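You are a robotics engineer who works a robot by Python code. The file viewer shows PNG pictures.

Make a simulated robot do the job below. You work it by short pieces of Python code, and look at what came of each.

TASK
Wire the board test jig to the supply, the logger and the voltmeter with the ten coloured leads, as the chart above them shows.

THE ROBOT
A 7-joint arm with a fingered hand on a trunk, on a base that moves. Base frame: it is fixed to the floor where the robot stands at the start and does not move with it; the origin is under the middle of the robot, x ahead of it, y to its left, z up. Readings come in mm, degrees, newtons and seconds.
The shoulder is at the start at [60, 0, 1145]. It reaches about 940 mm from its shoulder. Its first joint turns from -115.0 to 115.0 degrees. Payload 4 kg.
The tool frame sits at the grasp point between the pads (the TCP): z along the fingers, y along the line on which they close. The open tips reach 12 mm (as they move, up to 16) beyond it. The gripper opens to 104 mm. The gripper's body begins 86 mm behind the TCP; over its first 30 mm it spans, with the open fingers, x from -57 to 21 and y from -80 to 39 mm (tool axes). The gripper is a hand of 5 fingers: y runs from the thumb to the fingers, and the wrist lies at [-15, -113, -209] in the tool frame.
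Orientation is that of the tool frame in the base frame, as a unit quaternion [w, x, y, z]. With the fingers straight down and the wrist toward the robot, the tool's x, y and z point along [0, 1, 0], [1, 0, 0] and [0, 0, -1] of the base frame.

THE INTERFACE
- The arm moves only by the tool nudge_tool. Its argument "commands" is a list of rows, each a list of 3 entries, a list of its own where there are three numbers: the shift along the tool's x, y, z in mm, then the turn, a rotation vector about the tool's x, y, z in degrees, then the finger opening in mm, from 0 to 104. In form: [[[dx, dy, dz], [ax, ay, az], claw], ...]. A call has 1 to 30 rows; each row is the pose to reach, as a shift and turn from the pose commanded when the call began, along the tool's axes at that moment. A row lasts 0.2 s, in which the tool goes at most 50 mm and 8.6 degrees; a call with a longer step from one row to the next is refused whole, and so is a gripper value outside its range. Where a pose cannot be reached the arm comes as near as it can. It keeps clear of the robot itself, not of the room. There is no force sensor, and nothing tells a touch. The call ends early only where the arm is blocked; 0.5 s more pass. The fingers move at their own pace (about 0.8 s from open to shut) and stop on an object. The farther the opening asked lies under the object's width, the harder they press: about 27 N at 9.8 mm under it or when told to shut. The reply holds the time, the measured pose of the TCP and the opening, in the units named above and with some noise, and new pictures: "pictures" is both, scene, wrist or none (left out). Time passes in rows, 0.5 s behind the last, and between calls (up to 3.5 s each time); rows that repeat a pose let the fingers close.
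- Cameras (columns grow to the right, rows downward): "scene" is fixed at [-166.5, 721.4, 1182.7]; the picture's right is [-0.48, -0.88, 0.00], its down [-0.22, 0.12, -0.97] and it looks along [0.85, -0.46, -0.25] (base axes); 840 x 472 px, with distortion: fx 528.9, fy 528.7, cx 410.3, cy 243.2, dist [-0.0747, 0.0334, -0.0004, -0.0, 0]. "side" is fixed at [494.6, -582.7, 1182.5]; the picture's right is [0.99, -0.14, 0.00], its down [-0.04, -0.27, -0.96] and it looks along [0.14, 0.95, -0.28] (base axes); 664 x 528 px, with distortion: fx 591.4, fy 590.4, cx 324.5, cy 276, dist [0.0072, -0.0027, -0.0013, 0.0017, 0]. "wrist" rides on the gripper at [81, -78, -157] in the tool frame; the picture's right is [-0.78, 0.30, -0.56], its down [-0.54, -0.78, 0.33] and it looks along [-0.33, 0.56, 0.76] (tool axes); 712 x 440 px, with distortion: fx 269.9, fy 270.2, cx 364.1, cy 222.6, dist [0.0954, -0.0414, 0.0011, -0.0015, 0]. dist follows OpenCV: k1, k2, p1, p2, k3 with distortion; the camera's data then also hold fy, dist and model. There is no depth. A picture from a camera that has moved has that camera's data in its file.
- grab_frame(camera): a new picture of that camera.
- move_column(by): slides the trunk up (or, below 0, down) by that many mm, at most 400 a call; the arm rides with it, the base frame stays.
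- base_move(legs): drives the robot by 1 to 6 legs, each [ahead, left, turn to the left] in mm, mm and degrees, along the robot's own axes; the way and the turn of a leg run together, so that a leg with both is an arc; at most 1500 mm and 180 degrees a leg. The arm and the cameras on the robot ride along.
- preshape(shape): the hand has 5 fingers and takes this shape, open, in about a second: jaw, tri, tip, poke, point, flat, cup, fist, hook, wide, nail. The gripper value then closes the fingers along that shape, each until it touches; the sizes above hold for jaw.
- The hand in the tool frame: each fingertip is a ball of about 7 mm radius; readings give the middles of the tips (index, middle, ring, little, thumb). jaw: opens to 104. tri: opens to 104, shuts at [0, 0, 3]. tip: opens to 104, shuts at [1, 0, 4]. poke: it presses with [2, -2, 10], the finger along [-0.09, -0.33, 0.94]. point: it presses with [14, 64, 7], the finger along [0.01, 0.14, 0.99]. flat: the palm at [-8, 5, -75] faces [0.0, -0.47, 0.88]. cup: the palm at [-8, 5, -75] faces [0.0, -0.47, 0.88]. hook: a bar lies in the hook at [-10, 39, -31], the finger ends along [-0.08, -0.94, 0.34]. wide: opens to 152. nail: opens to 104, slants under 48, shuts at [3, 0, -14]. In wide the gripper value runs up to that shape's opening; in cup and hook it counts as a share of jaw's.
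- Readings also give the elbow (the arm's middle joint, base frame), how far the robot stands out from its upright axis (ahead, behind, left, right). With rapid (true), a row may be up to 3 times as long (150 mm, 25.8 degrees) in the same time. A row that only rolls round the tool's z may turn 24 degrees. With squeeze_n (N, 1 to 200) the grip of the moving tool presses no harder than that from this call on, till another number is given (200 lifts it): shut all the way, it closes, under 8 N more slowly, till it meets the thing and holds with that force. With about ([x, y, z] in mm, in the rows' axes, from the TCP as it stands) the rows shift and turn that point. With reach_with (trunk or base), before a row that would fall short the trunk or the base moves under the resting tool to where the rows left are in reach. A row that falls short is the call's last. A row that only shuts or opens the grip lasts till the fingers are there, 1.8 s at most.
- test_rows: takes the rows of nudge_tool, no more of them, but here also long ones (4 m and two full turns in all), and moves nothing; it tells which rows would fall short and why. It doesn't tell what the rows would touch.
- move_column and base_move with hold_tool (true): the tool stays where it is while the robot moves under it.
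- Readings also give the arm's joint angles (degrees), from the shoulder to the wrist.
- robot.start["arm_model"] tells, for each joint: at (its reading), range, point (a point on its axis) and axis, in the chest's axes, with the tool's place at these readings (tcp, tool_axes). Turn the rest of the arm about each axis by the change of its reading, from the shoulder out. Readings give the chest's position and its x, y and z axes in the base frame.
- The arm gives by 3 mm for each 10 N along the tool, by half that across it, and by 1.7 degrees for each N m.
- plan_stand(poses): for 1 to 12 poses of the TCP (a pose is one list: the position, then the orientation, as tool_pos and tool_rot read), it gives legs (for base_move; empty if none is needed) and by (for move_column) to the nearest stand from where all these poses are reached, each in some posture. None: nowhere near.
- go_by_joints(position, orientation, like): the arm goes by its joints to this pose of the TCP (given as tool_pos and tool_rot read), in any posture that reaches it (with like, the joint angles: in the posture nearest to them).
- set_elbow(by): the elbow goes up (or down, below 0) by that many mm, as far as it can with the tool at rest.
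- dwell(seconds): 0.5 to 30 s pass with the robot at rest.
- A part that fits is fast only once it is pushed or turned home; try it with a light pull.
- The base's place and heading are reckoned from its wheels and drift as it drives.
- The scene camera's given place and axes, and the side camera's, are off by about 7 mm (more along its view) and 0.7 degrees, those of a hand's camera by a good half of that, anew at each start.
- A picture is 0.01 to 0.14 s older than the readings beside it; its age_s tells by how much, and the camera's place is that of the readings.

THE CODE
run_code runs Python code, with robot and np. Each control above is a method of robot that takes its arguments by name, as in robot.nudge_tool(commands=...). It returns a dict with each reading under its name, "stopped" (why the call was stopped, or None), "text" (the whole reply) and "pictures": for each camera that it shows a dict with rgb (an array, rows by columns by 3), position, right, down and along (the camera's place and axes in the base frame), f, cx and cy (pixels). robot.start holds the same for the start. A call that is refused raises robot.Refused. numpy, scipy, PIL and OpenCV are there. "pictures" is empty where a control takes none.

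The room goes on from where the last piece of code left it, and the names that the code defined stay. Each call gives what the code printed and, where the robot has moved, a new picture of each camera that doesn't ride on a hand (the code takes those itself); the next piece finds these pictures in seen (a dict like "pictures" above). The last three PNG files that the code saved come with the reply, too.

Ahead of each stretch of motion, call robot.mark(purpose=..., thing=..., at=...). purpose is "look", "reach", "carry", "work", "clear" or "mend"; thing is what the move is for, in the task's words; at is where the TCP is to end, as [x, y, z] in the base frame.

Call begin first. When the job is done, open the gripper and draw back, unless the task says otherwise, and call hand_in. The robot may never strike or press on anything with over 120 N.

Request:
begin()

```text
The code runs in /workdir/runs/start0.
clock: 0.0
tool_pos: [479.5, 15.8, 1067.5]
tool_rot: [0.0, 0.707, 0.708, -0.001]
grip_width: 103.6
shape: jaw
fingertips: [[6.1, 57.6, 3.1], [-10.6, 59.0, 3.4], [-27.7, 58.7, -0.1], [-43.3, 57.1, -18.5], [-0.4, -58.6, 1.9]]
joint angles: [-6.0, 5.1, -6.4, 123.2, 2.7, 14.8, -2.5]
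elbow: [89.8, 0.1, 1494.5]
trunk travel left (down, up): [-725.0, 265.0]
robot x, y, heading: [3.4, 0.8, 0.0]
stands out: [556.0, 276.0, 276.0, 276.0]
chest position: [0.4, 1.2, 1145.6]
chest axes: [[1.0, 0.0, -0.0008], [0.0, 1.0, -0.0007], [0.0008, 0.0007, 1.0]]
at 0 s; pictures: scene, side
```

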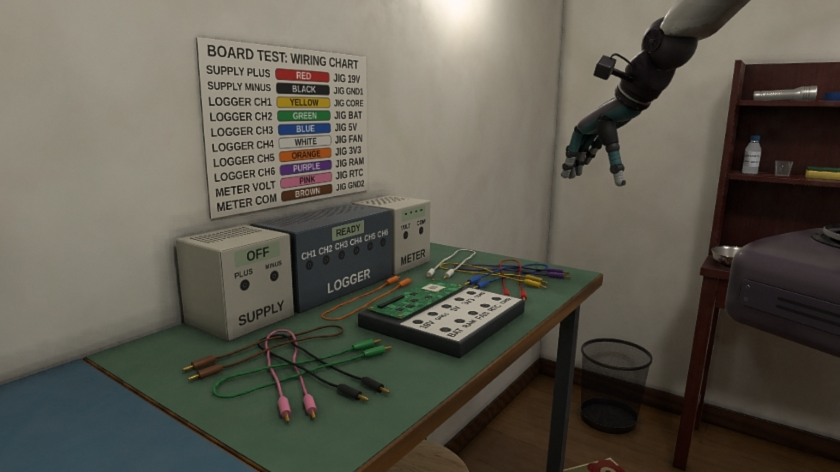

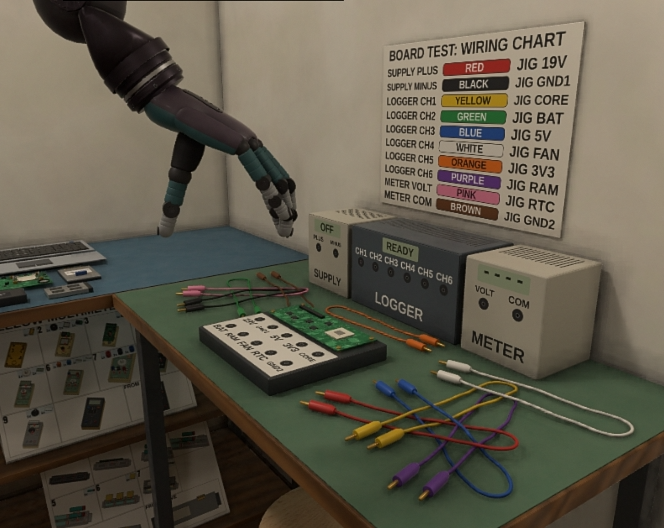

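```python
import json, os
from PIL import Image
import cv2
s=robot.start
for k,v in s.items():
    if k=='pictures': 
        for c,p in v.items():
            print(c,{a:(b if a!='rgb' else b.shape) for a,b in p.items()})
    else: print(k,v)
r=robot.grab_frame(camera='wrist')
print(r['text'])
print({a:(b if a!='rgb' else b.shape) for a,b in r['pictures']['wrist'].items()})
Image.fromarray(r['pictures']['wrist']['rgb']).resize((1424,880),Image.LANCZOS).save('w0.png')
print(os.listdir('.'))
print([a for a in dir(robot) if not a.startswith('_')])
```

```text
stopped None
text clock: 0.0
tool_pos: [479.5, 15.8, 1067.5]
tool_rot: [0.0, 0.707, 0.708, -0.001]
grip_width: 103.6
shape: jaw
fingertips: [[6.1, 57.6, 3.1], [-10.6, 59.0, 3.4], [-27.7, 58.7, -0.1], [-43.3, 57.1, -18.5], [-0.4, -58.6, 1.9]]
joint angles: [-6.0, 5.1, -6.4, 123.2, 2.7, 14.8, -2.5]
elbow: [89.8, 0.1, 1494.5]
trunk travel left (down, up): [-725.0, 265.0]
robot x, y, heading: [3.4, 0.8, 0.0]
stands out: [556.0, 276.0, 276.0, 276.0]
chest position: [0.4, 1.2, 1145.6]
chest axes: [[1.0, 0.0, -0.0008], [0.0, 1.0, -0.0007], [0.0008, 0.0007, 1.0]]
clock 0.0
tool_pos [479.5, 15.8, 1067.5]
tool_rot [0.0, 0.707, 0.708, -0.001]
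grip_width 103.6
shape jaw
fingertips [[6.1, 57.6, 3.1], [-10.6, 59.0, 3.4], [-27.7, 58.7, -0.1], [-43.3, 57.1, -18.5], [-0.4, -58.6, 1.9]]
joint angles [-6.0, 5.1, -6.4, 123.2, 2.7, 14.8, -2.5]
elbow [89.8, 0.1, 1494.5]
trunk travel left (down, up) [-725.0, 265.0]
robot x, y, heading [3.4, 0.8, 0.0]
stands out [556.0, 276.0, 276.0, 276.0]
chest position [0.4, 1.2, 1145.6]
chest axes [[1.0, 0.0, -0.0008], [0.0, 1.0, -0.0007], [0.0008, 0.0007, 1.0]]
scene {'position': array([-166.5,  721.4, 1182.7]), 'right': array([-0.4792, -0.8777,  0.    ]), 'down': array([-0.2234,  0.122 , -0.9671]), 'along': array([ 0.8488, -0.4634, -0.2545]), 'f': 528.9, 'cx': 410.3, 'cy': 243.2, 'fy': 528.7, 'dist': array([-0.0747,  0.0334, -0.0004, -0.    ,  0.    ]), 'model': 'radial', 'age_s': 0.034, 'rgb': (472, 840, 3)}
wrist {'position': array([ 402.3,   95.8, 1223.3]), 'right': array([ 0.2973, -0.775 ,  0.5576]), 'down': array([-0.777 , -0.5358, -0.3304]), 'along': array([ 0.5549, -0.335 , -0.7615]), 'f': 269.9, 'cx': 364.1, 'cy': 222.6, 'fy': 270.2, 'dist': array([ 0.0954, -0.0414,  0.0011, -0.0015,  0.    ]), 'model': 'radial', 'age_s': 0.03, 'rgb': (440, 712, 3)}
side {'position': array([ 494.6, -582.7, 1182.5]), 'right': array([ 0.9898, -0.1425,  0.    ]), 'down': array([-0.0392, -0.2724, -0.9614]), 'along': array([ 0.137 ,  0.9516, -0.2752]), 'f': 591.4, 'cx': 324.5, 'cy': 276.0, 'fy': 590.4, 'dist': array([ 0.0072, -0.0027, -0.0013,  0.0017,  0.    ]), 'model': 'radial', 'age_s': 0.029, 'rgb': (528, 664, 3)}
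arm_model {'at': [-6.02, 5.1, -6.42, 123.19, 2.66, 14.75, -2.52], 'range': [[-112.0, 112.0], [-18.0, 155.0], [-147.0, 147.0], [2.0, 152.0], [-164.0, 164.0], [-115.0, 115.0], [-172.0, 172.0]], 'point': [[59.1, -0.7, -99.8], [59.0, -0.7, 0.2], [68.2, 0.2, 104.8], [89.7, 2.3, 348.8], [177.7, 1.1, 279.5], [364.7, -1.5, 132.3], [406.8, -1.4, 76.4]], 'axis': [[0.0008, 0.0007, -1.0], [-0.105, 0.9945, 0.0006], [0.0876, 0.0087, 0.9961], [0.0064, 0.9999, -0.0093], [0.7856, -0.0108, -0.6186], [0.0351, 0.999, 0.0272], [0.6024, 0.0006, -0.7982]], 'slides': [False, False, False, False, False, False, False], 'tcp': [478.3, 13.7, -76.8], 'tool_axes': [[0.0001, 1.0, 0.0007], [1.0, -0.0001, 0.0008], [0.0008, 0.0007, -1.0]]}
taken
{'position': array([ 402.3,   95.8, 1223.3]), 'right': array([ 0.2973, -0.775 ,  0.5576]), 'down': array([-0.777 , -0.5358, -0.3304]), 'along': array([ 0.5549, -0.335 , -0.7615]), 'f': 269.9, 'cx': 364.1, 'cy': 222.6, 'fy': 270.2, 'dist': array([ 0.0954, -0.0414,  0.0011, -0.0015,  0.    ]), 'model': 'radial', 'age_s': 0.03, 'rgb': (440, 712, 3)}
['now.json', '.link', '.new', '.mark', '.shown', 'printed.txt', 'w0.png', 'pics']
['Refused', 'start']
at 0 s; pictures: w0.png
```

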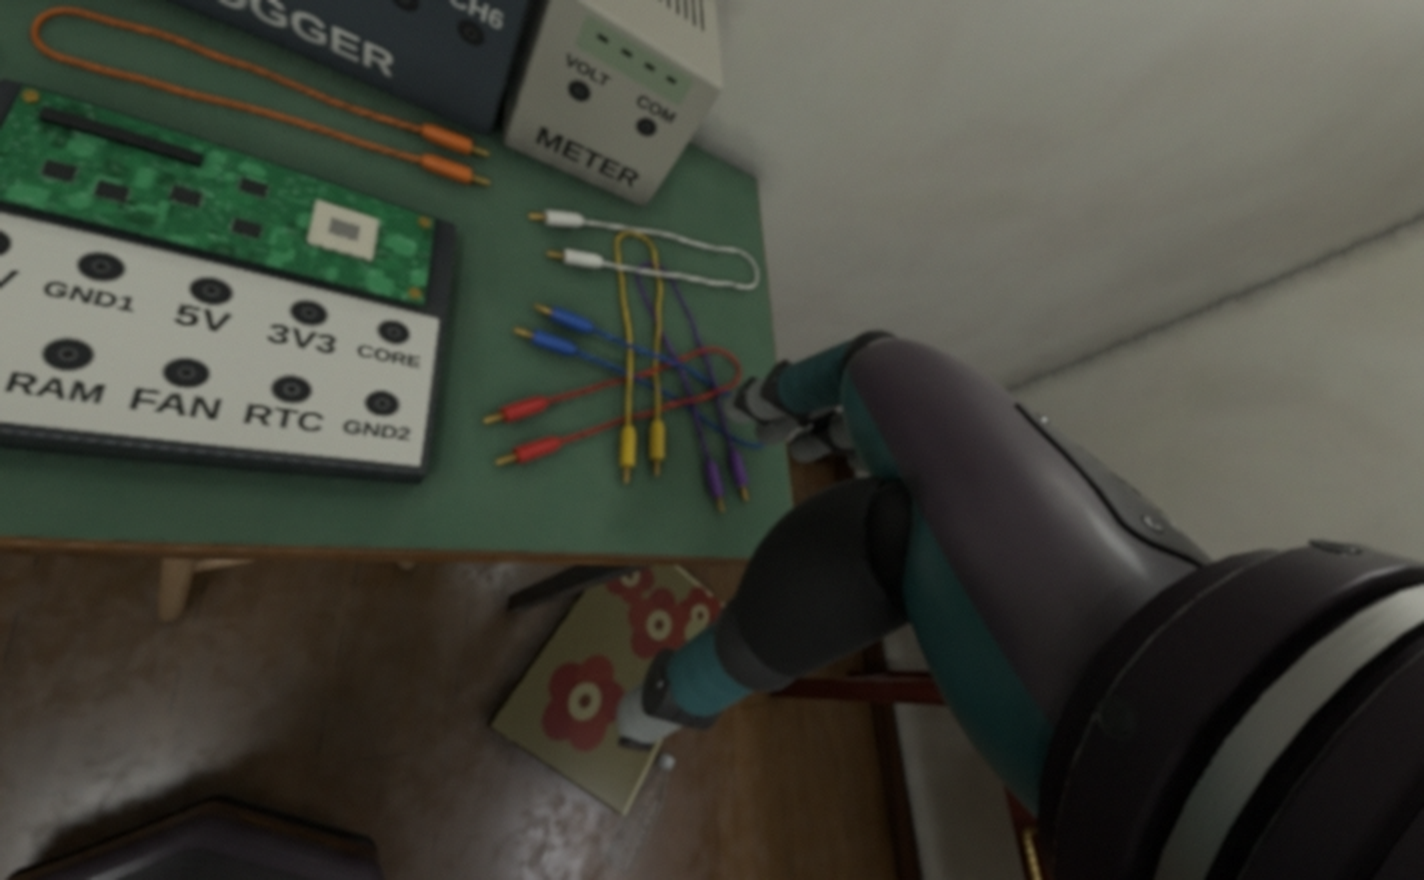

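```python
from scipy.spatial.transform import Rotation as Rot
from scipy.optimize import least_squares
np.set_printoptions(precision=2,suppress=True,linewidth=150)
def avg_frame(cam,n=6):
    ps=[robot.grab_frame(camera=cam)['pictures'][cam] for i in range(n)]
    p=dict(ps[-1]); p['rgb']=np.mean([q['rgb'].astype(float) for q in ps],0).round().astype(np.uint8)
    for k in ['position','right','down','along']: p[k]=np.mean([q[k] for q in ps],0)
    return p
def crop(p,box,sc,name,grid=None,gain=1.0,pts=None):
    im=p['rgb'] if isinstance(p,dict) else p
    x0,y0,x1,y1=box
    c=im[y0:y1,x0:x1]
    c=cv2.resize(c,None,fx=sc,fy=sc,interpolation=cv2.INTER_CUBIC)
    if gain!=1: c=np.clip(255*((c/255.)**(1/gain)),0,255).astype(np.uint8)
    c=np.ascontiguousarray(c)
    if grid:
        for x in range((x0//grid+1)*grid,x1,grid):
            X=int((x-x0+.5)*sc); cv2.line(c,(X,0),(X,8),(255,255,0),1); cv2.putText(c,str(x),(X-12,20),0,0.4,(255,255,0),1)
        for y in range((y0//grid+1)*grid,y1,grid):
            Y=int((y-y0+.5)*sc); cv2.line(c,(0,Y),(8,Y),(255,255,0),1); cv2.putText(c,str(y),(10,Y+4),0,0.4,(255,255,0),1)
    if pts is not None:
        for u,v in pts:
            cv2.drawMarker(c,(int((u-x0+.5)*sc),int((v-y0+.5)*sc)),(0,255,255),cv2.MARKER_CROSS,9,1)
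    if name: Image.fromarray(c).save(name)
    return c
P0={c:avg_frame(c) for c in ['scene','side','wrist']}
crop(P0['scene'],(160,180,610,450),3.5,'a.png',20,1.3)
crop(P0['side'],(160,190,664,520),3,'b.png',20,1.3)
crop(P0['wrist'],(0,0,420,300),3.5,'c.png',20,1.3)
```

```text
at 0 s; pictures: a.png, b.png, c.png
```

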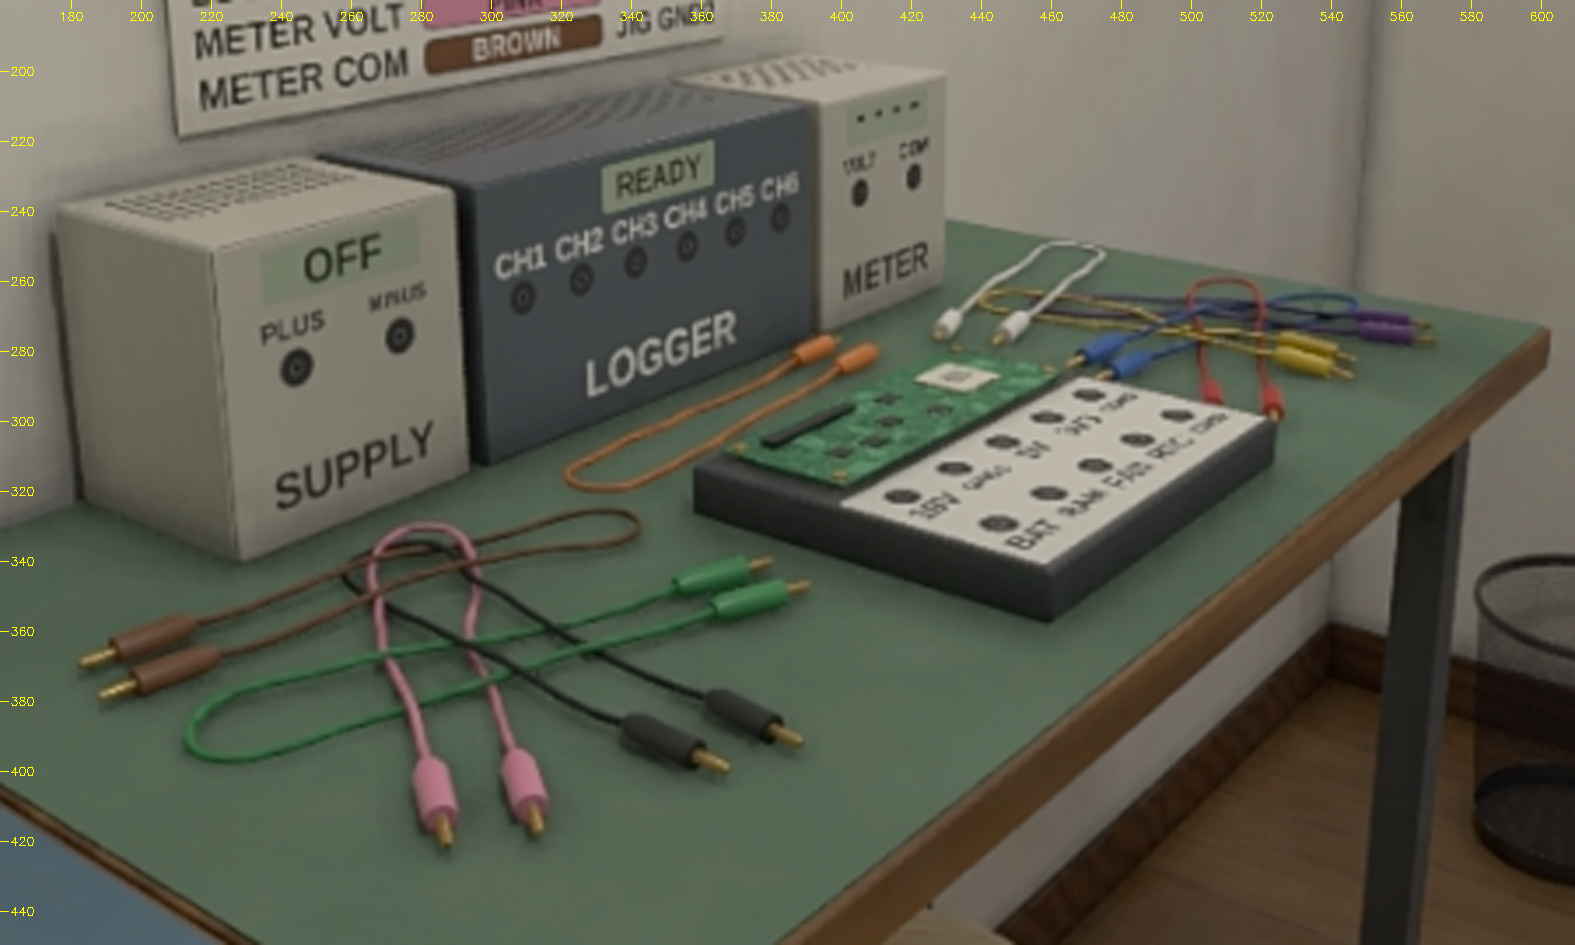

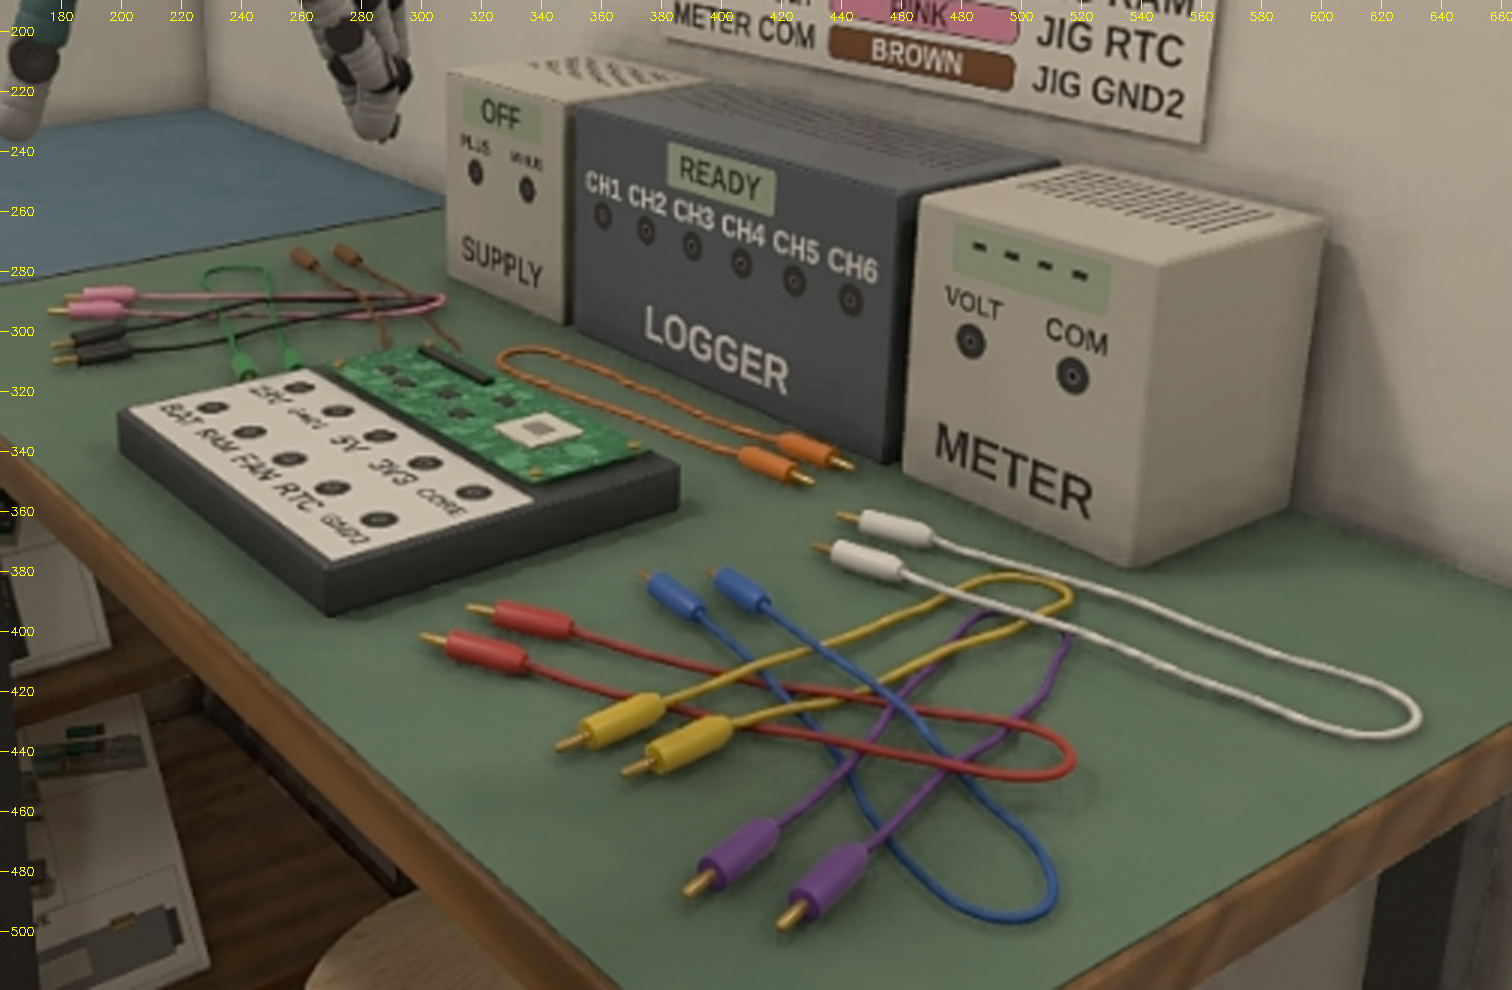

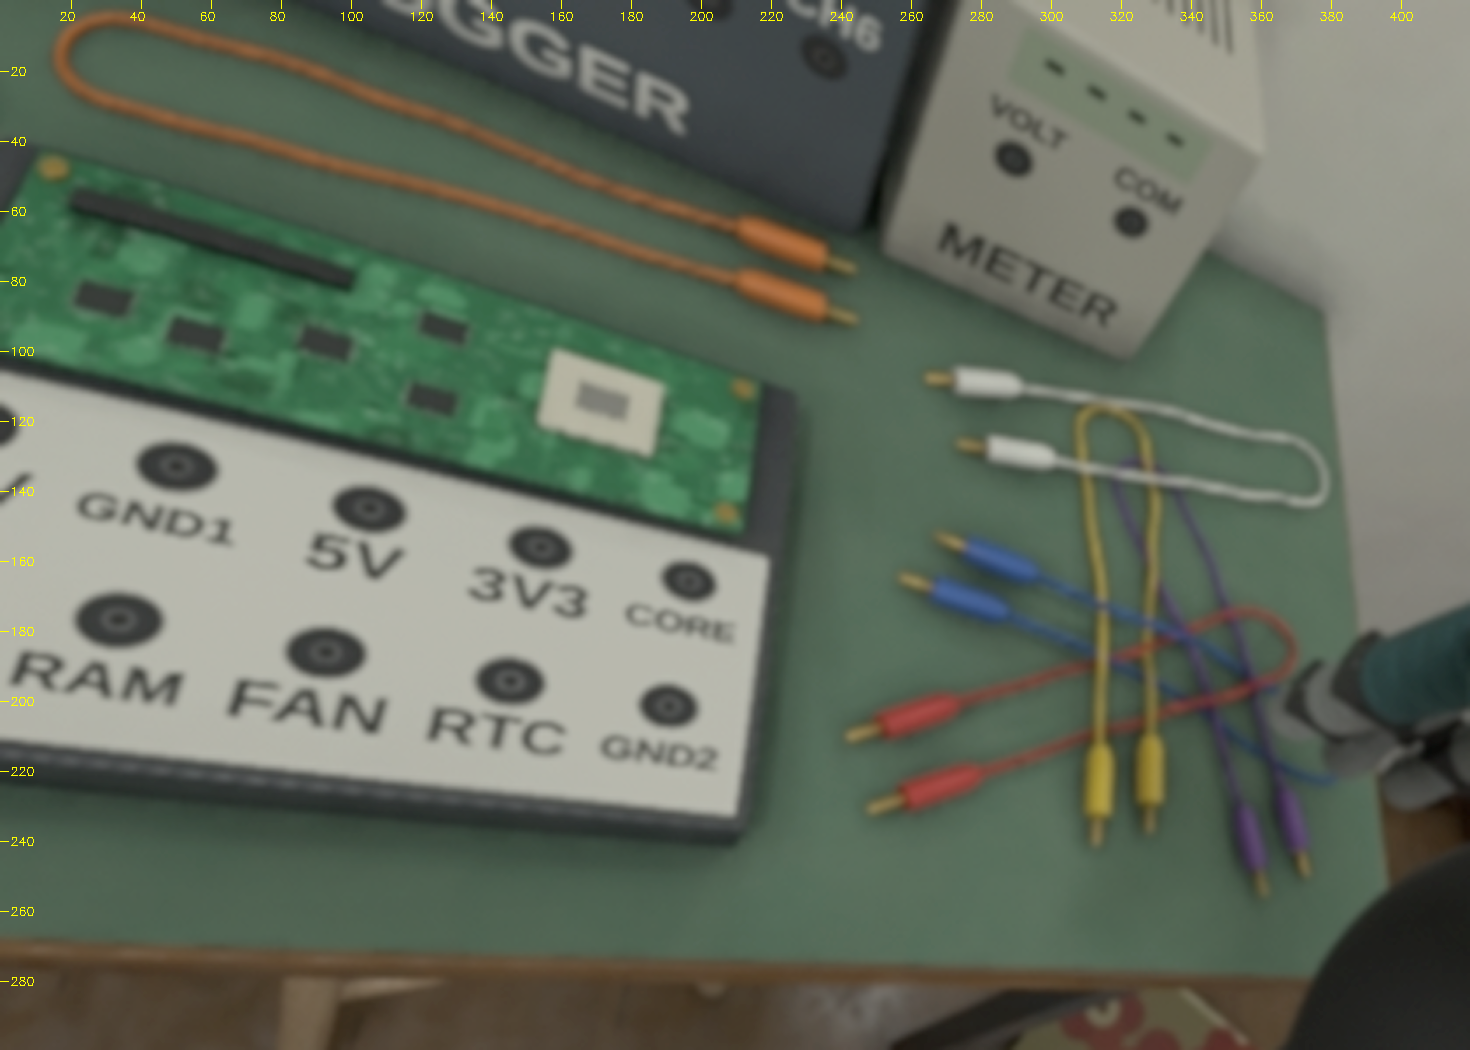

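```python
crop(P0['side'],(370,15,600,245),4,'a.png',None,1.2)
def camR(p): return np.array([p['right'],p['down'],p['along']])
def Kof(p): return np.array([[p['f'],0,p['cx']],[0,p.get('fy',p['f']),p['cy']],[0,0,1.]])
def proj(p,X):
    X=np.atleast_2d(np.asarray(X,float)); c=(X-p['position'])@camR(p).T
    x=c[:,0]/c[:,2]; y=c[:,1]/c[:,2]; k1,k2,p1,p2,k3=p['dist']
    r2=x*x+y*y; d=1+k1*r2+k2*r2*r2+k3*r2**3
    xd=x*d+2*p1*x*y+p2*(r2+2*x*x); yd=y*d+p1*(r2+2*y*y)+2*p2*x*y
    return np.stack([p['f']*xd+p['cx'],p['fy']*yd+p['cy']],1)
def ray(p,uv):
    uv=np.atleast_2d(np.asarray(uv,float))
    n=cv2.undistortPointsIter(uv.reshape(-1,1,2),Kof(p),np.asarray(p['dist'],float),None,None,(cv2.TERM_CRITERIA_COUNT|cv2.TERM_CRITERIA_EPS,100,1e-9)).reshape(-1,2)
    d=np.c_[n,np.ones(len(n))]@camR(p); return d/np.linalg.norm(d,axis=1)[:,None]
def onplane(p,uv,ax,val):
    d=ray(p,uv); t=(val-p['position'][ax])/d[:,ax]; return p['position']+d*t[:,None]
def tri(obs):
    A=np.zeros((3,3));b=np.zeros(3)
    for p,uv in obs:
        d=ray(p,uv)[0]; M=np.eye(3)-np.outer(d,d); A+=M; b+=M@p['position']
    X=np.linalg.solve(A,b); return X,[ (proj(p,X)[0]-uv).round(1) for p,uv in obs]
sc_=lambda X,Y:(160+X/3.5-.5,180+Y/3.5-.5)
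sd_=lambda X,Y:(160+X/3-.5,190+Y/3-.5)
wr_=lambda X,Y:(X/3.5-.5,Y/3.5-.5)
F={'PLUS':[(296,367),(475,172),None],'MINUS':[(399,336),(527,189),None],
'CH1':[(522,297),(602,215),None],'CH2':[(581,279),(646,230),None],'CH3':[(635,262),(692,246),None],'CH4':[(687,246),(741,263),None],'CH5':[(735,231),(794,281),None],'CH6':[(780,217),(850,300),(824,58)],
'VOLT':[(859,192),(970,341),(1013,159)],'COM':[(913,176),(1072,376),(1131,221)],
'19V':[(902,496),(298,387),None],'GND1':[(954,468),(338,411),(177,466)],'5V':[(1002,442),(380,436),(369,508)],'3V3':[(1047,417),(425,463),(540,547)],'CORE':[(1089,395),(474,492),(688,581)],
'BAT':[(998,523),(212,408),None],'RAM':[(1048,493),(249,432),(119,619)],'FAN':[(1094,465),(289,459),(325,652)],'RTC':[(1137,440),(332,488),(510,681)],'GND2':[(1178,416),(379,519),(668,706)]}
OB={}
for k,v in F.items():
    o={}
    for c,f,q in zip(['scene','side','wrist'],[sc_,sd_,wr_],v):
        if q: o[c]=np.array(f(*q))
    OB[k]=o
    print(k,*tri([(P0[c],uv) for c,uv in o.items()]))
```

```text
PLUS [647.65 575.82 909.33] [array([-0.1, -0.2]), array([-0. ,  0.1])]
MINUS [674.3  522.17 908.75] [array([-0.2, -0.6]), array([-0.2,  0.5])]
CH1 [709.12 449.97 908.4 ] [array([-0.2, -0.6]), array([-0.2,  0.6])]
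CH2 [727.83 411.7  908.  ] [array([-0.3, -0.8]), array([-0.3,  0.8])]
CH3 [746.26 374.15 907.64] [array([-0.3, -0.8]), array([-0.3,  0.9])]
CH4 [764.39 335.93 907.42] [array([-0.3, -0.9]), array([-0.4,  1. ])]
CH5 [782.9  298.08 907.15] [array([-0.3, -1. ]), array([-0.4,  1.2])]
CH6 [801.62 261.12 907.67] [array([-0.7, -1.4]), array([-0.2,  0.8]), array([-0. ,  1.7])]
VOLT [836.44 189.95 907.19] [array([-1. , -1.3]), array([-0.7,  0.9]), array([0.4, 1.8])]
COM [862.7  136.56 906.63] [array([-1.3, -1.5]), array([-0.9,  1.1]), array([0.4, 2. ])]
19V [517.55 335.89 847.83] [array([-0.3, -0.5]), array([-0.3,  0.5])]
GND1 [538.9  297.02 847.76] [array([-1.1, -1.3]), array([0.8, 0.2]), array([-1.1,  3.2])]
5V [557.56 258.7  847.54] [array([-1.3, -1.4]), array([0.6, 0.3]), array([-0.6,  3.1])]
3V3 [576.03 220.14 847.52] [array([-1.5, -1.4]), array([0.3, 0.3]), array([-0.2,  2.9])]
CORE [594.54 181.76 847.15] [array([-1.7, -1.5]), array([-0.1,  0.6]), array([0.1, 2.7])]
BAT [471.42 312.92 847.08] [array([-0.2, -0.3]), array([-0.2,  0.3])]
RAM [492.4  274.55 847.37] [array([-1.3, -1.2]), array([1.1, 0.2]), array([-1.4,  3.7])]
FAN [510.99 236.2  847.07] [array([-1.4, -1.2]), array([0.7, 0.2]), array([-0.7,  3.4])]
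RTC [529.63 197.72 846.58] [array([-1.7, -1.4]), array([0.5, 0.4]), array([-0.4,  3.3])]
GND2 [548.11 159.07 846.44] [array([-2.1, -1.5]), array([-0. ,  0.6]), array([0.1, 3.2])]
at 0 s; pictures: a.png
```

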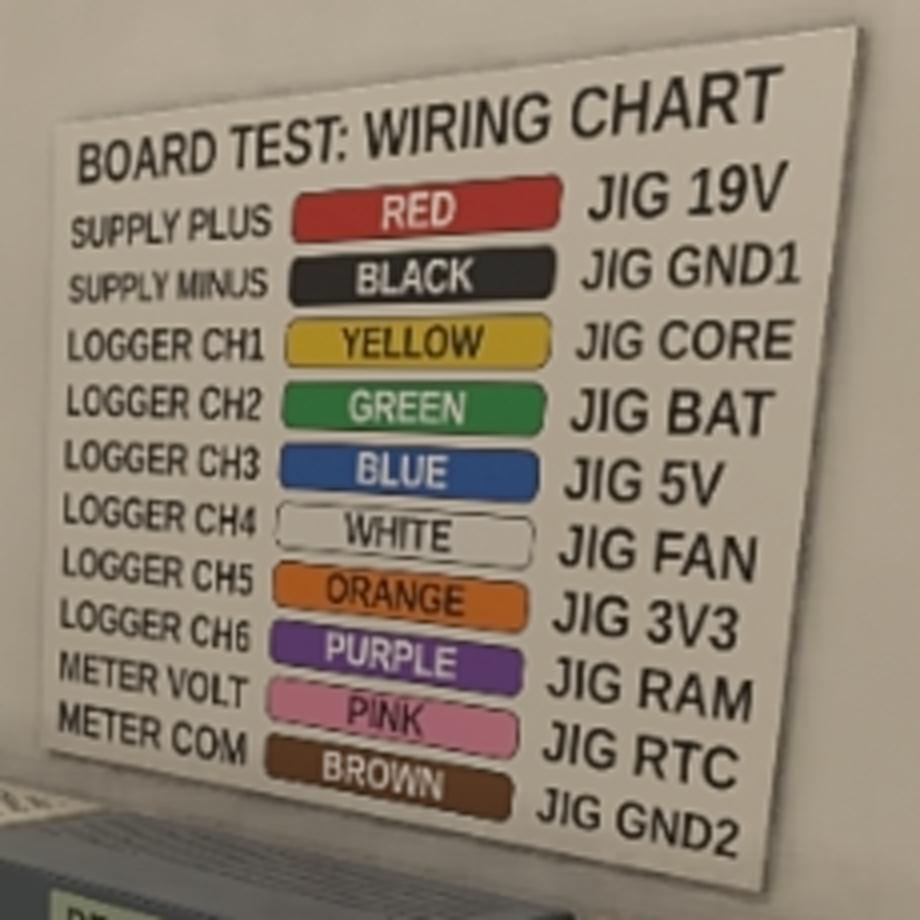

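```python
crop(P0['side'],(290,350,540,510),6,'a.png',10,1.3)
crop(P0['scene'],(175,320,400,430),7,'b.png',10,1.4)
crop(P0['wrist'],(200,50,400,270),5,'c.png',10,1.4)
```

```text
at 0 s; pictures: a.png, b.png, c.png
```

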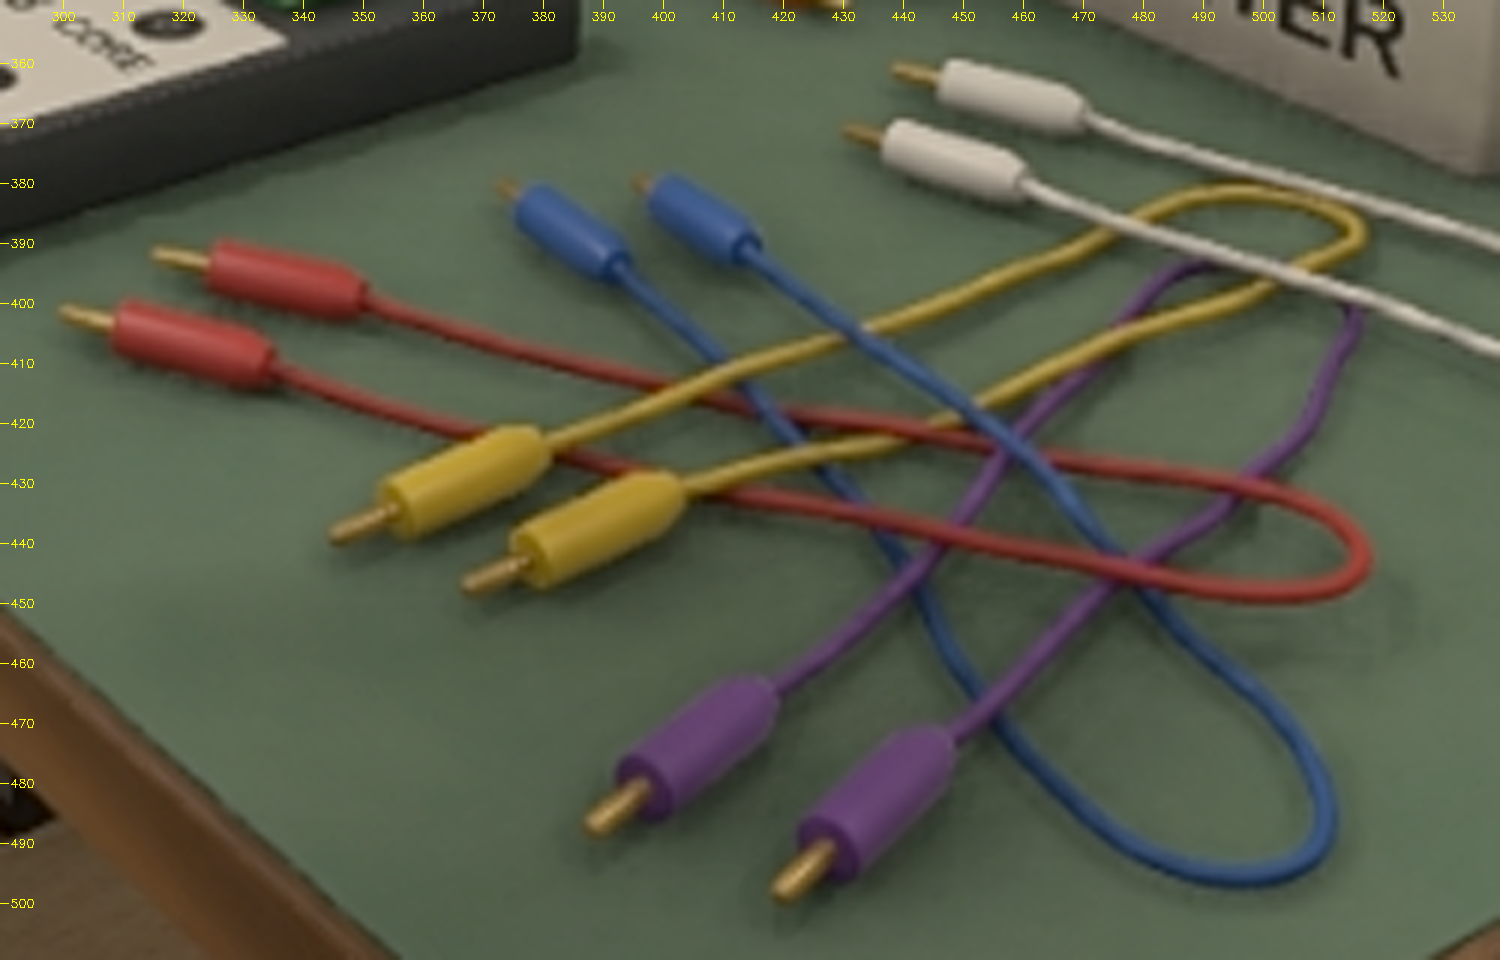

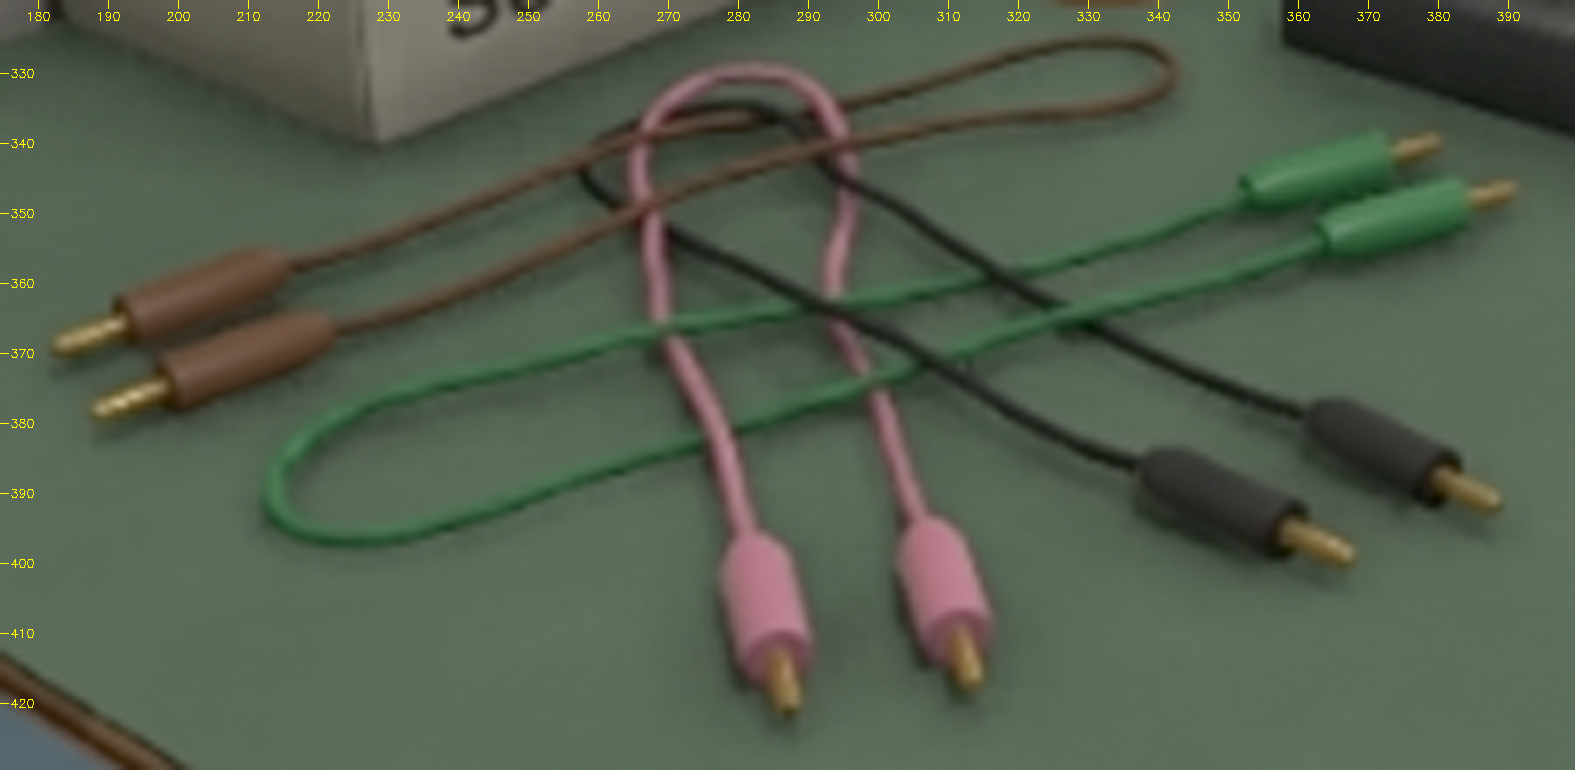

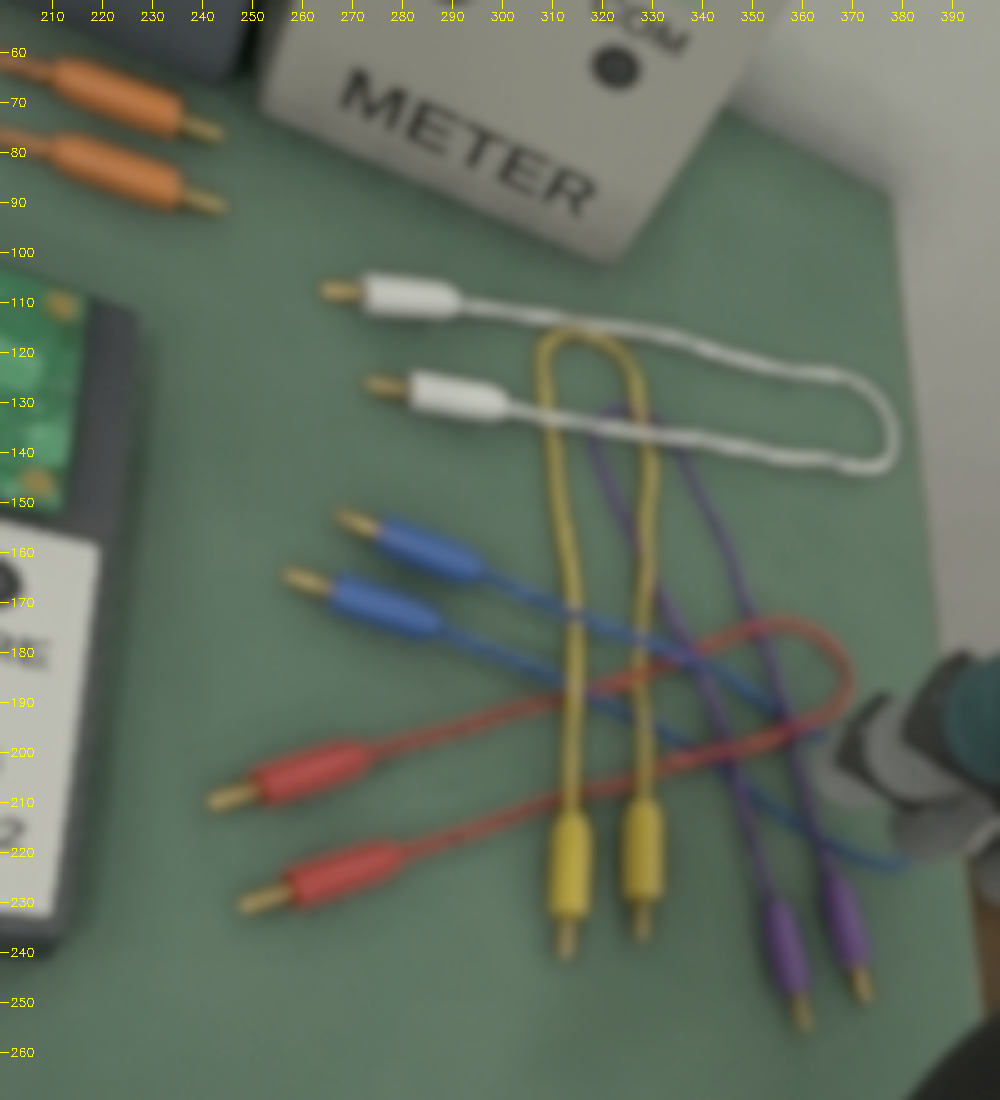

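```python
sdA=lambda X,Y:np.array((290+X/6-.5,350+Y/6-.5))
scB=lambda X,Y:np.array((175+X/7-.5,320+Y/7-.5))
wrC=lambda X,Y:np.array((200+X/5-.5,50+Y/5-.5))
A_=np.array
# plug tip (T) and rear (R) observations
PO={
'white1':{'side':(sdA(893,69),sdA(1088,117)),'wrist':(wrC(321,290),wrC(461,302)),'scene':(A_(sc_(938,338)),A_(sc_(962,311)))},
'white2':{'side':(sdA(845,130),sdA(1026,180)),'wrist':(wrC(367,384),wrC(509,405)),'scene':(A_(sc_(997,343)),A_(sc_(1028,314)))},
'blue1':{'side':(sdA(636,178),sdA(750,252)),'wrist':(wrC(337,515),wrC(483,571)),'scene':(A_(sc_(1065,366)),A_(sc_(1123,340)))},
'blue2':{'side':(sdA(501,184),sdA(620,266)),'wrist':(wrC(285,574),wrC(442,626))},
'red1':{'side':(sdA(152,254),sdA(368,297)),'wrist':(wrC(208,802),wrC(372,754))},
'red2':{'side':(sdA(60,312),sdA(277,368)),'wrist':(wrC(240,906),wrC(404,853))},
'yellow1':{'side':(sdA(331,538),sdA(549,442)),'wrist':(wrC(567,960),wrC(572,811)),'scene':(A_(sc_(1354,374)),A_(sc_(1275,354)))},
'yellow2':{'side':(sdA(463,588),sdA(684,489)),'wrist':(wrC(644,940),wrC(643,797)),'scene':(A_(sc_(1357,359)),A_(sc_(1280,339)))},
'purple1':{'side':(sdA(588,829),sdA(774,692)),'wrist':(wrC(807,1031),wrC(775,897)),'scene':(A_(sc_(1435,340)),A_(sc_(1360,329)))},
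'purple2':{'side':(sdA(776,896),sdA(952,742)),'wrist':(wrC(868,1003),wrC(838,876)),'scene':(A_(sc_(1432,327)),A_(sc_(1357,316)))},
'orange1':{'side':(A_(sd_(853,466)),A_(sd_(778,440))),'wrist':(wrC(223,135),wrC(51,73))},
'orange2':{'side':(A_(sd_(814,482)),A_(sd_(738,454))),'wrist':(wrC(228,208),wrC(49,149))},
'brown1':{'scene':(scB(53,347),scB(290,266))},
'brown2':{'scene':(scB(91,411),scB(337,329))},
'pink1':{'scene':(scB(790,712),scB(745,533)),'side':(A_(sd_(62,296)),A_(sd_(136,295)))},
'pink2':{'scene':(scB(971,689),scB(922,518)),'side':(A_(sd_(48,310)),A_(sd_(124,311)))},
'black1':{'scene':(scB(1354,556),scB(1141,467)),'side':(A_(sd_(52,345)),A_(sd_(127,333)))},
'black2':{'scene':(scB(1501,503),scB(1308,417)),'side':(A_(sd_(52,361)),A_(sd_(131,351)))},
'green1':{'scene':(scB(1441,140),scB(1243,193))},
'green2':{'scene':(scB(1516,188),scB(1319,239))},
}
# extra corner features
EX={'jigFL':{'scene':A_(sc_(1048,566)),'side':A_(sd_(118,410))},
    'jigFLb':{'scene':A_(sc_(1049,622)),'side':A_(sd_(118,450))},
    'jigFRb':{'side':A_(sd_(331,615)),'wrist':A_(wr_(741,845)),'scene':A_(sc_(1275,463))},
    'jigBR':{'side':A_(sd_(680,464)),'wrist':A_(wr_(797,392))},
    'metFRb':{'side':A_(sd_(1130,568)),'wrist':A_(wr_(1128,360)),'scene':A_(sc_(943,286))},
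    'metFRt':{'side':A_(sd_(1158,265)),'wrist':A_(wr_(1262,155)),'scene':A_(sc_(947,75))},
    'supFLt':{'side':A_(sd_(446,72)),'scene':A_(sc_(213,248))},
    'chTR':{'side':A_((370+857/4-.5,15+25/4-.5)),'scene':A_((366.5,55.5))},
    'chTL':{'side':A_((370+56/4-.5,15+122/4-.5)),'scene':A_((197,36.5))},
}
def adj(p,d):
    q=dict(p); R=Rot.from_rotvec(np.radians(d[3:6])).as_matrix()
    q['position']=p['position']+d[:3]
    for k in ['right','down','along']: q[k]=R@p[k]
    return q
cams=['scene','side','wrist']
pn=list(PO); en=list(EX)
ins=['PLUS','MINUS']+['CH%d'%i for i in range(1,7)]+['VOLT','COM']; jg=['19V','GND1','5V','3V3','CORE','BAT','RAM','FAN','RTC','GND2']
def unpack(x):
    C={c:adj(P0[c],x[6*i:6*i+6]) for i,c in enumerate(cams)}; o=18
    zi,zj,zp,L=x[o:o+4]; o+=4
    S={}
    for k in ins: S[k]=np.r_[x[o:o+2],zi]; o+=2
    for k in jg: S[k]=np.r_[x[o:o+2],zj]; o+=2
    PL={}
    for k in pn:
        T=np.r_[x[o:o+2],zp]; a=x[o+2]; PL[k]=(T,T-L*A_([np.cos(a),np.sin(a),0])); o+=3
    E={}
    for k in en: E[k]=x[o:o+3]; o+=3
    return C,S,PL,E,(zi,zj,zp,L)
x0=[0]*18+[908,847,825,58]
for k in ins+jg: x0+=list(tri([(P0[c],uv) for c,uv in OB[k].items()])[0][:2])
for k in pn:
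    c=list(PO[k])[0]; T,R_=onplane(P0[c],PO[k][c],2,825); x0+=[T[0],T[1],np.arctan2(*(T-R_)[[1,0]])]
for k in en: x0+=list(tri([(P0[c],uv) for c,uv in EX[k].items()])[0])
def res(x):
    C,S,PL,E,_=unpack(x); r=[x[0:3]/5,x[3:6]/.45,x[6:9]/5,x[9:12]/.45,x[12:15]/2.5,x[15:18]/.25]
    for k in S:
        for c,uv in OB[k].items(): r.append((proj(C[c],S[k])[0]-uv)/.25)
    for k in pn:
        for c,uv in PO[k].items(): r.append((proj(C[c],A_(PL[k]))-A_(uv)).ravel()/.6)
    for k in en:
        for c,uv in EX[k].items(): r.append((proj(C[c],E[k])[0]-uv)/.7)
    return np.concatenate(r)
sol=least_squares(res,A_(x0,float),loss='soft_l1')
C0,S0,PL0,E0,pp=unpack(sol.x)
print(sol.x[:18].reshape(3,6),pp,np.sqrt(np.mean(sol.fun**2)))
d=S0['PLUS']-S0['COM']; ang=np.arctan2(-d[0],d[1]); print('ang',np.degrees(ang))
RT=Rot.from_euler('z',ang).as_matrix()  # table->base
tb=lambda X:np.asarray(X)@RT
for k in S0: print(k,S0[k],tb(S0[k]))
for k in pn: 
    T,R_=map(tb,PL0[k]); print(k,T,R_,np.degrees(np.arctan2(*(T-R_)[[1,0]])).round(1))
for k in en: print(k,tb(E0[k]))
```

```text
[[ 0.7   0.54 -7.96 -0.55 -0.03  0.54]
 [-0.86 -0.07  4.06 -0.51  0.39 -0.53]
 [ 0.04 -0.12  0.27 -0.27  0.19  0.06]] (np.float64(900.3654367048246), np.float64(842.0160250876297), np.float64(822.1172130203302), np.float64(51.024613375970894)) 0.8421393946329644
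ang 25.977322480692468
PLUS [656.9  580.1  900.37] [844.62 233.76 900.37]
MINUS [683.36 526.29 900.37] [844.84 173.79 900.37]
CH1 [718.16 454.1  900.37] [844.51  93.66 900.37]
CH2 [736.84 415.84 900.37] [844.53  51.08 900.37]
CH3 [755.25 378.3  900.37] [844.65   9.27 900.37]
CH4 [773.44 340.13 900.37] [844.28 -33.01 900.37]
CH5 [792.04 302.32 900.37] [844.44 -75.15 900.37]
CH6 [810.31 264.5  900.37] [ 844.3  -117.15  900.37]
VOLT [845.53 192.56 900.37] [ 844.45 -197.25  900.37]
COM [872.   138.63 900.37] [ 844.62 -257.33  900.37]
19V [523.57 338.31 842.02] [618.85  74.8  842.02]
GND1 [542.73 299.53 842.02] [619.1   31.54 842.02]
5V [561.63 260.9  842.02] [619.16 -11.46 842.02]
3V3 [580.33 222.08 842.02] [618.97 -54.56 842.02]
CORE [599.01 183.35 842.02] [618.8  -97.55 842.02]
BAT [476.89 315.25 842.02] [566.79  74.51 842.02]
RAM [495.77 276.69 842.02] [566.88  31.58 842.02]
FAN [514.46 238.07 842.02] [566.76 -11.33 842.02]
RTC [533.3  199.16 842.02] [566.65 -54.56 842.02]
GND2 [552.01 160.4  842.02] [566.5  -97.6  842.02]
white1 [ 773.17 -182.1   822.12] [ 789.96 -230.29  822.12] 109.2
white2 [ 740.41 -198.36  822.12] [ 750.45 -248.38  822.12] 101.4
blue1 [ 685.05 -189.32  822.12] [ 675.37 -239.42  822.12] 79.1
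blue2 [ 656.98 -174.84  822.12] [ 650.58 -225.46  822.12] 82.8
red1 [ 573.5  -158.96  822.12] [ 598.68 -203.34  822.12] 119.6
red2 [ 542.9  -169.86  822.12] [ 566.36 -215.18  822.12] 117.4
yellow1 [ 538.71 -271.14  822.12] [ 589.71 -272.53  822.12] 178.4
yellow2 [ 548.29 -299.17  822.12] [ 599.3  -300.44  822.12] 178.6
purple1 [ 520.81 -365.42  822.12] [ 570.88 -355.62  822.12] -168.9
purple2 [ 534.21 -395.2   822.12] [ 584.14 -384.7   822.12] -168.1
orange1 [ 821.91 -146.93  822.12] [816.97 -96.15 822.12] -84.4
orange2 [ 791.38 -149.55  822.12] [786.38 -98.77 822.12] -84.4
brown1 [806.71 374.83 822.12] [800.4  324.2  822.12] 82.9
brown2 [777.3  384.88 822.12] [769.25 334.49 822.12] 80.9
pink1 [596.45 368.61 822.12] [639.24 340.83 822.12] 147.0
pink2 [577.73 345.23 822.12] [619.67 316.18 822.12] 145.3
black1 [552.85 275.25 822.12] [603.87 275.79 822.12] -179.4
black2 [541.69 246.23 822.12] [592.54 241.96 822.12] 175.2
green1 [650.25 129.63 822.12] [666.74 177.92 822.12] -108.8
green2 [622.56 137.36 822.12] [638.64 185.78 822.12] -108.4
jigFL [524.94 101.   842.49]
jigFLb [523.23 102.36 818.49]
jigFRb [ 523.96 -127.22  818.58]
jigBR [ 722.62 -125.59  840.51]
metFRb [ 846.65 -296.08  816.98]
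metFRt [ 844.91 -295.55  962.94]
supFLt [846.14 270.53 964.03]
chTR [ 974.23 -223.66 1287.51]
chTL [ 976.2   197.47 1287.37]
at 0 s; pictures: none, as the robot has not moved
```

```python
bt=lambda X:np.asarray(X)@RT.T
def ortho(p,z=820,ur=(400,1000),vr=(-560,560),s=1.3):
    us=np.arange(ur[1],ur[0],-1/s); vs=np.arange(vr[1],vr[0],-1/s)
    U,V=np.meshgrid(us,vs,indexing='ij'); X=bt(np.c_[U.ravel(),V.ravel(),np.full(U.size,z)])
    uv=proj(p,X); c=(X-p['position'])@camR(p).T
    bad=(c[:,2]<1)|(np.hypot(c[:,0],c[:,1])>1.7*c[:,2]); uv[bad]=-10
    uv=uv.astype(np.float32).reshape(*U.shape,2)
    im=cv2.remap(p['rgb'],uv[...,0],uv[...,1],cv2.INTER_CUBIC)
    im=np.ascontiguousarray(np.clip(255*(im/255.)**(1/1.3),0,255).astype(np.uint8))
    st=50 if s<3 else 10
    for u in range((int(ur[0])//st+1)*st,int(ur[1]),st):
        Y=int((ur[1]-u)*s); cv2.line(im,(0,Y),(10,Y),(255,255,0),1); cv2.putText(im,str(u),(12,Y+4),0,.4,(255,255,0),1)
    for v in range((int(vr[0])//st+1)*st,int(vr[1]),st):
        X_=int((vr[1]-v)*s); cv2.line(im,(X_,0),(X_,10),(255,255,0),1); cv2.putText(im,str(v),(X_-14,22),0,.4,(255,255,0),1)
    return im
Image.fromarray(ortho(C0['scene'])).save('a.png');Image.fromarray(ortho(C0['side'])).save('b.png')
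AM=robot.start['arm_model']
q0=A_(AM['at']); JP=A_(AM['point']); JA=A_(AM['axis']); JA/=np.linalg.norm(JA,axis=1)[:,None]; JR=A_(AM['range'])
T0=A_(AM['tcp']); R0=A_(AM['tool_axes']).T
def fk(q,full=False):
    R=np.eye(3); t=np.zeros(3); pts=[];axs=[]
    for i in range(7):
        pts.append(R@JP[i]+t); axs.append(R@JA[i])
        Ri=Rot.from_rotvec(JA[i]*np.radians(q[i]-q0[i])).as_matrix()
        t=R@(JP[i]-Ri@JP[i])+t; R=R@Ri
    if full: return R@T0+t,R@R0,A_(pts),A_(axs)
    return R@T0+t,R@R0
p,R,pts,axs=fk(np.zeros(7),True); print(p,R,pts,axs,sep='\n')
print((JP[5]-T0)@R0,(JP[6]-T0)@R0,JA[6]@R0)
```

```text
[ 93.63  13.7  935.55]
[[-0.  -0.8  0.6]
 [ 1.  -0.  -0. ]
 [ 0.   0.6  0.8]]
[[ 59.1   -0.7  -99.8 ]
 [ 59.01  -0.7    0.2 ]
 [ 58.92  -0.78 105.21]
 [ 58.77  -0.97 350.16]
 [ 58.7   -1.03 462.18]
 [ 58.49  -1.21 700.18]
 [ 58.51  -1.2  770.16]]
[[ 0.  0. -1.]
 [-0.  1.  0.]
 [-0. -0.  1.]
 [-0.  1.  0.]
 [-0. -0.  1.]
 [-0.  1.  0.]
 [-0. -0.  1.]]
[ -15.06 -113.43 -209.2 ] [ -15.    -71.38 -153.27] [0.  0.6 0.8]
at 0 s; pictures: a.png, b.png
```

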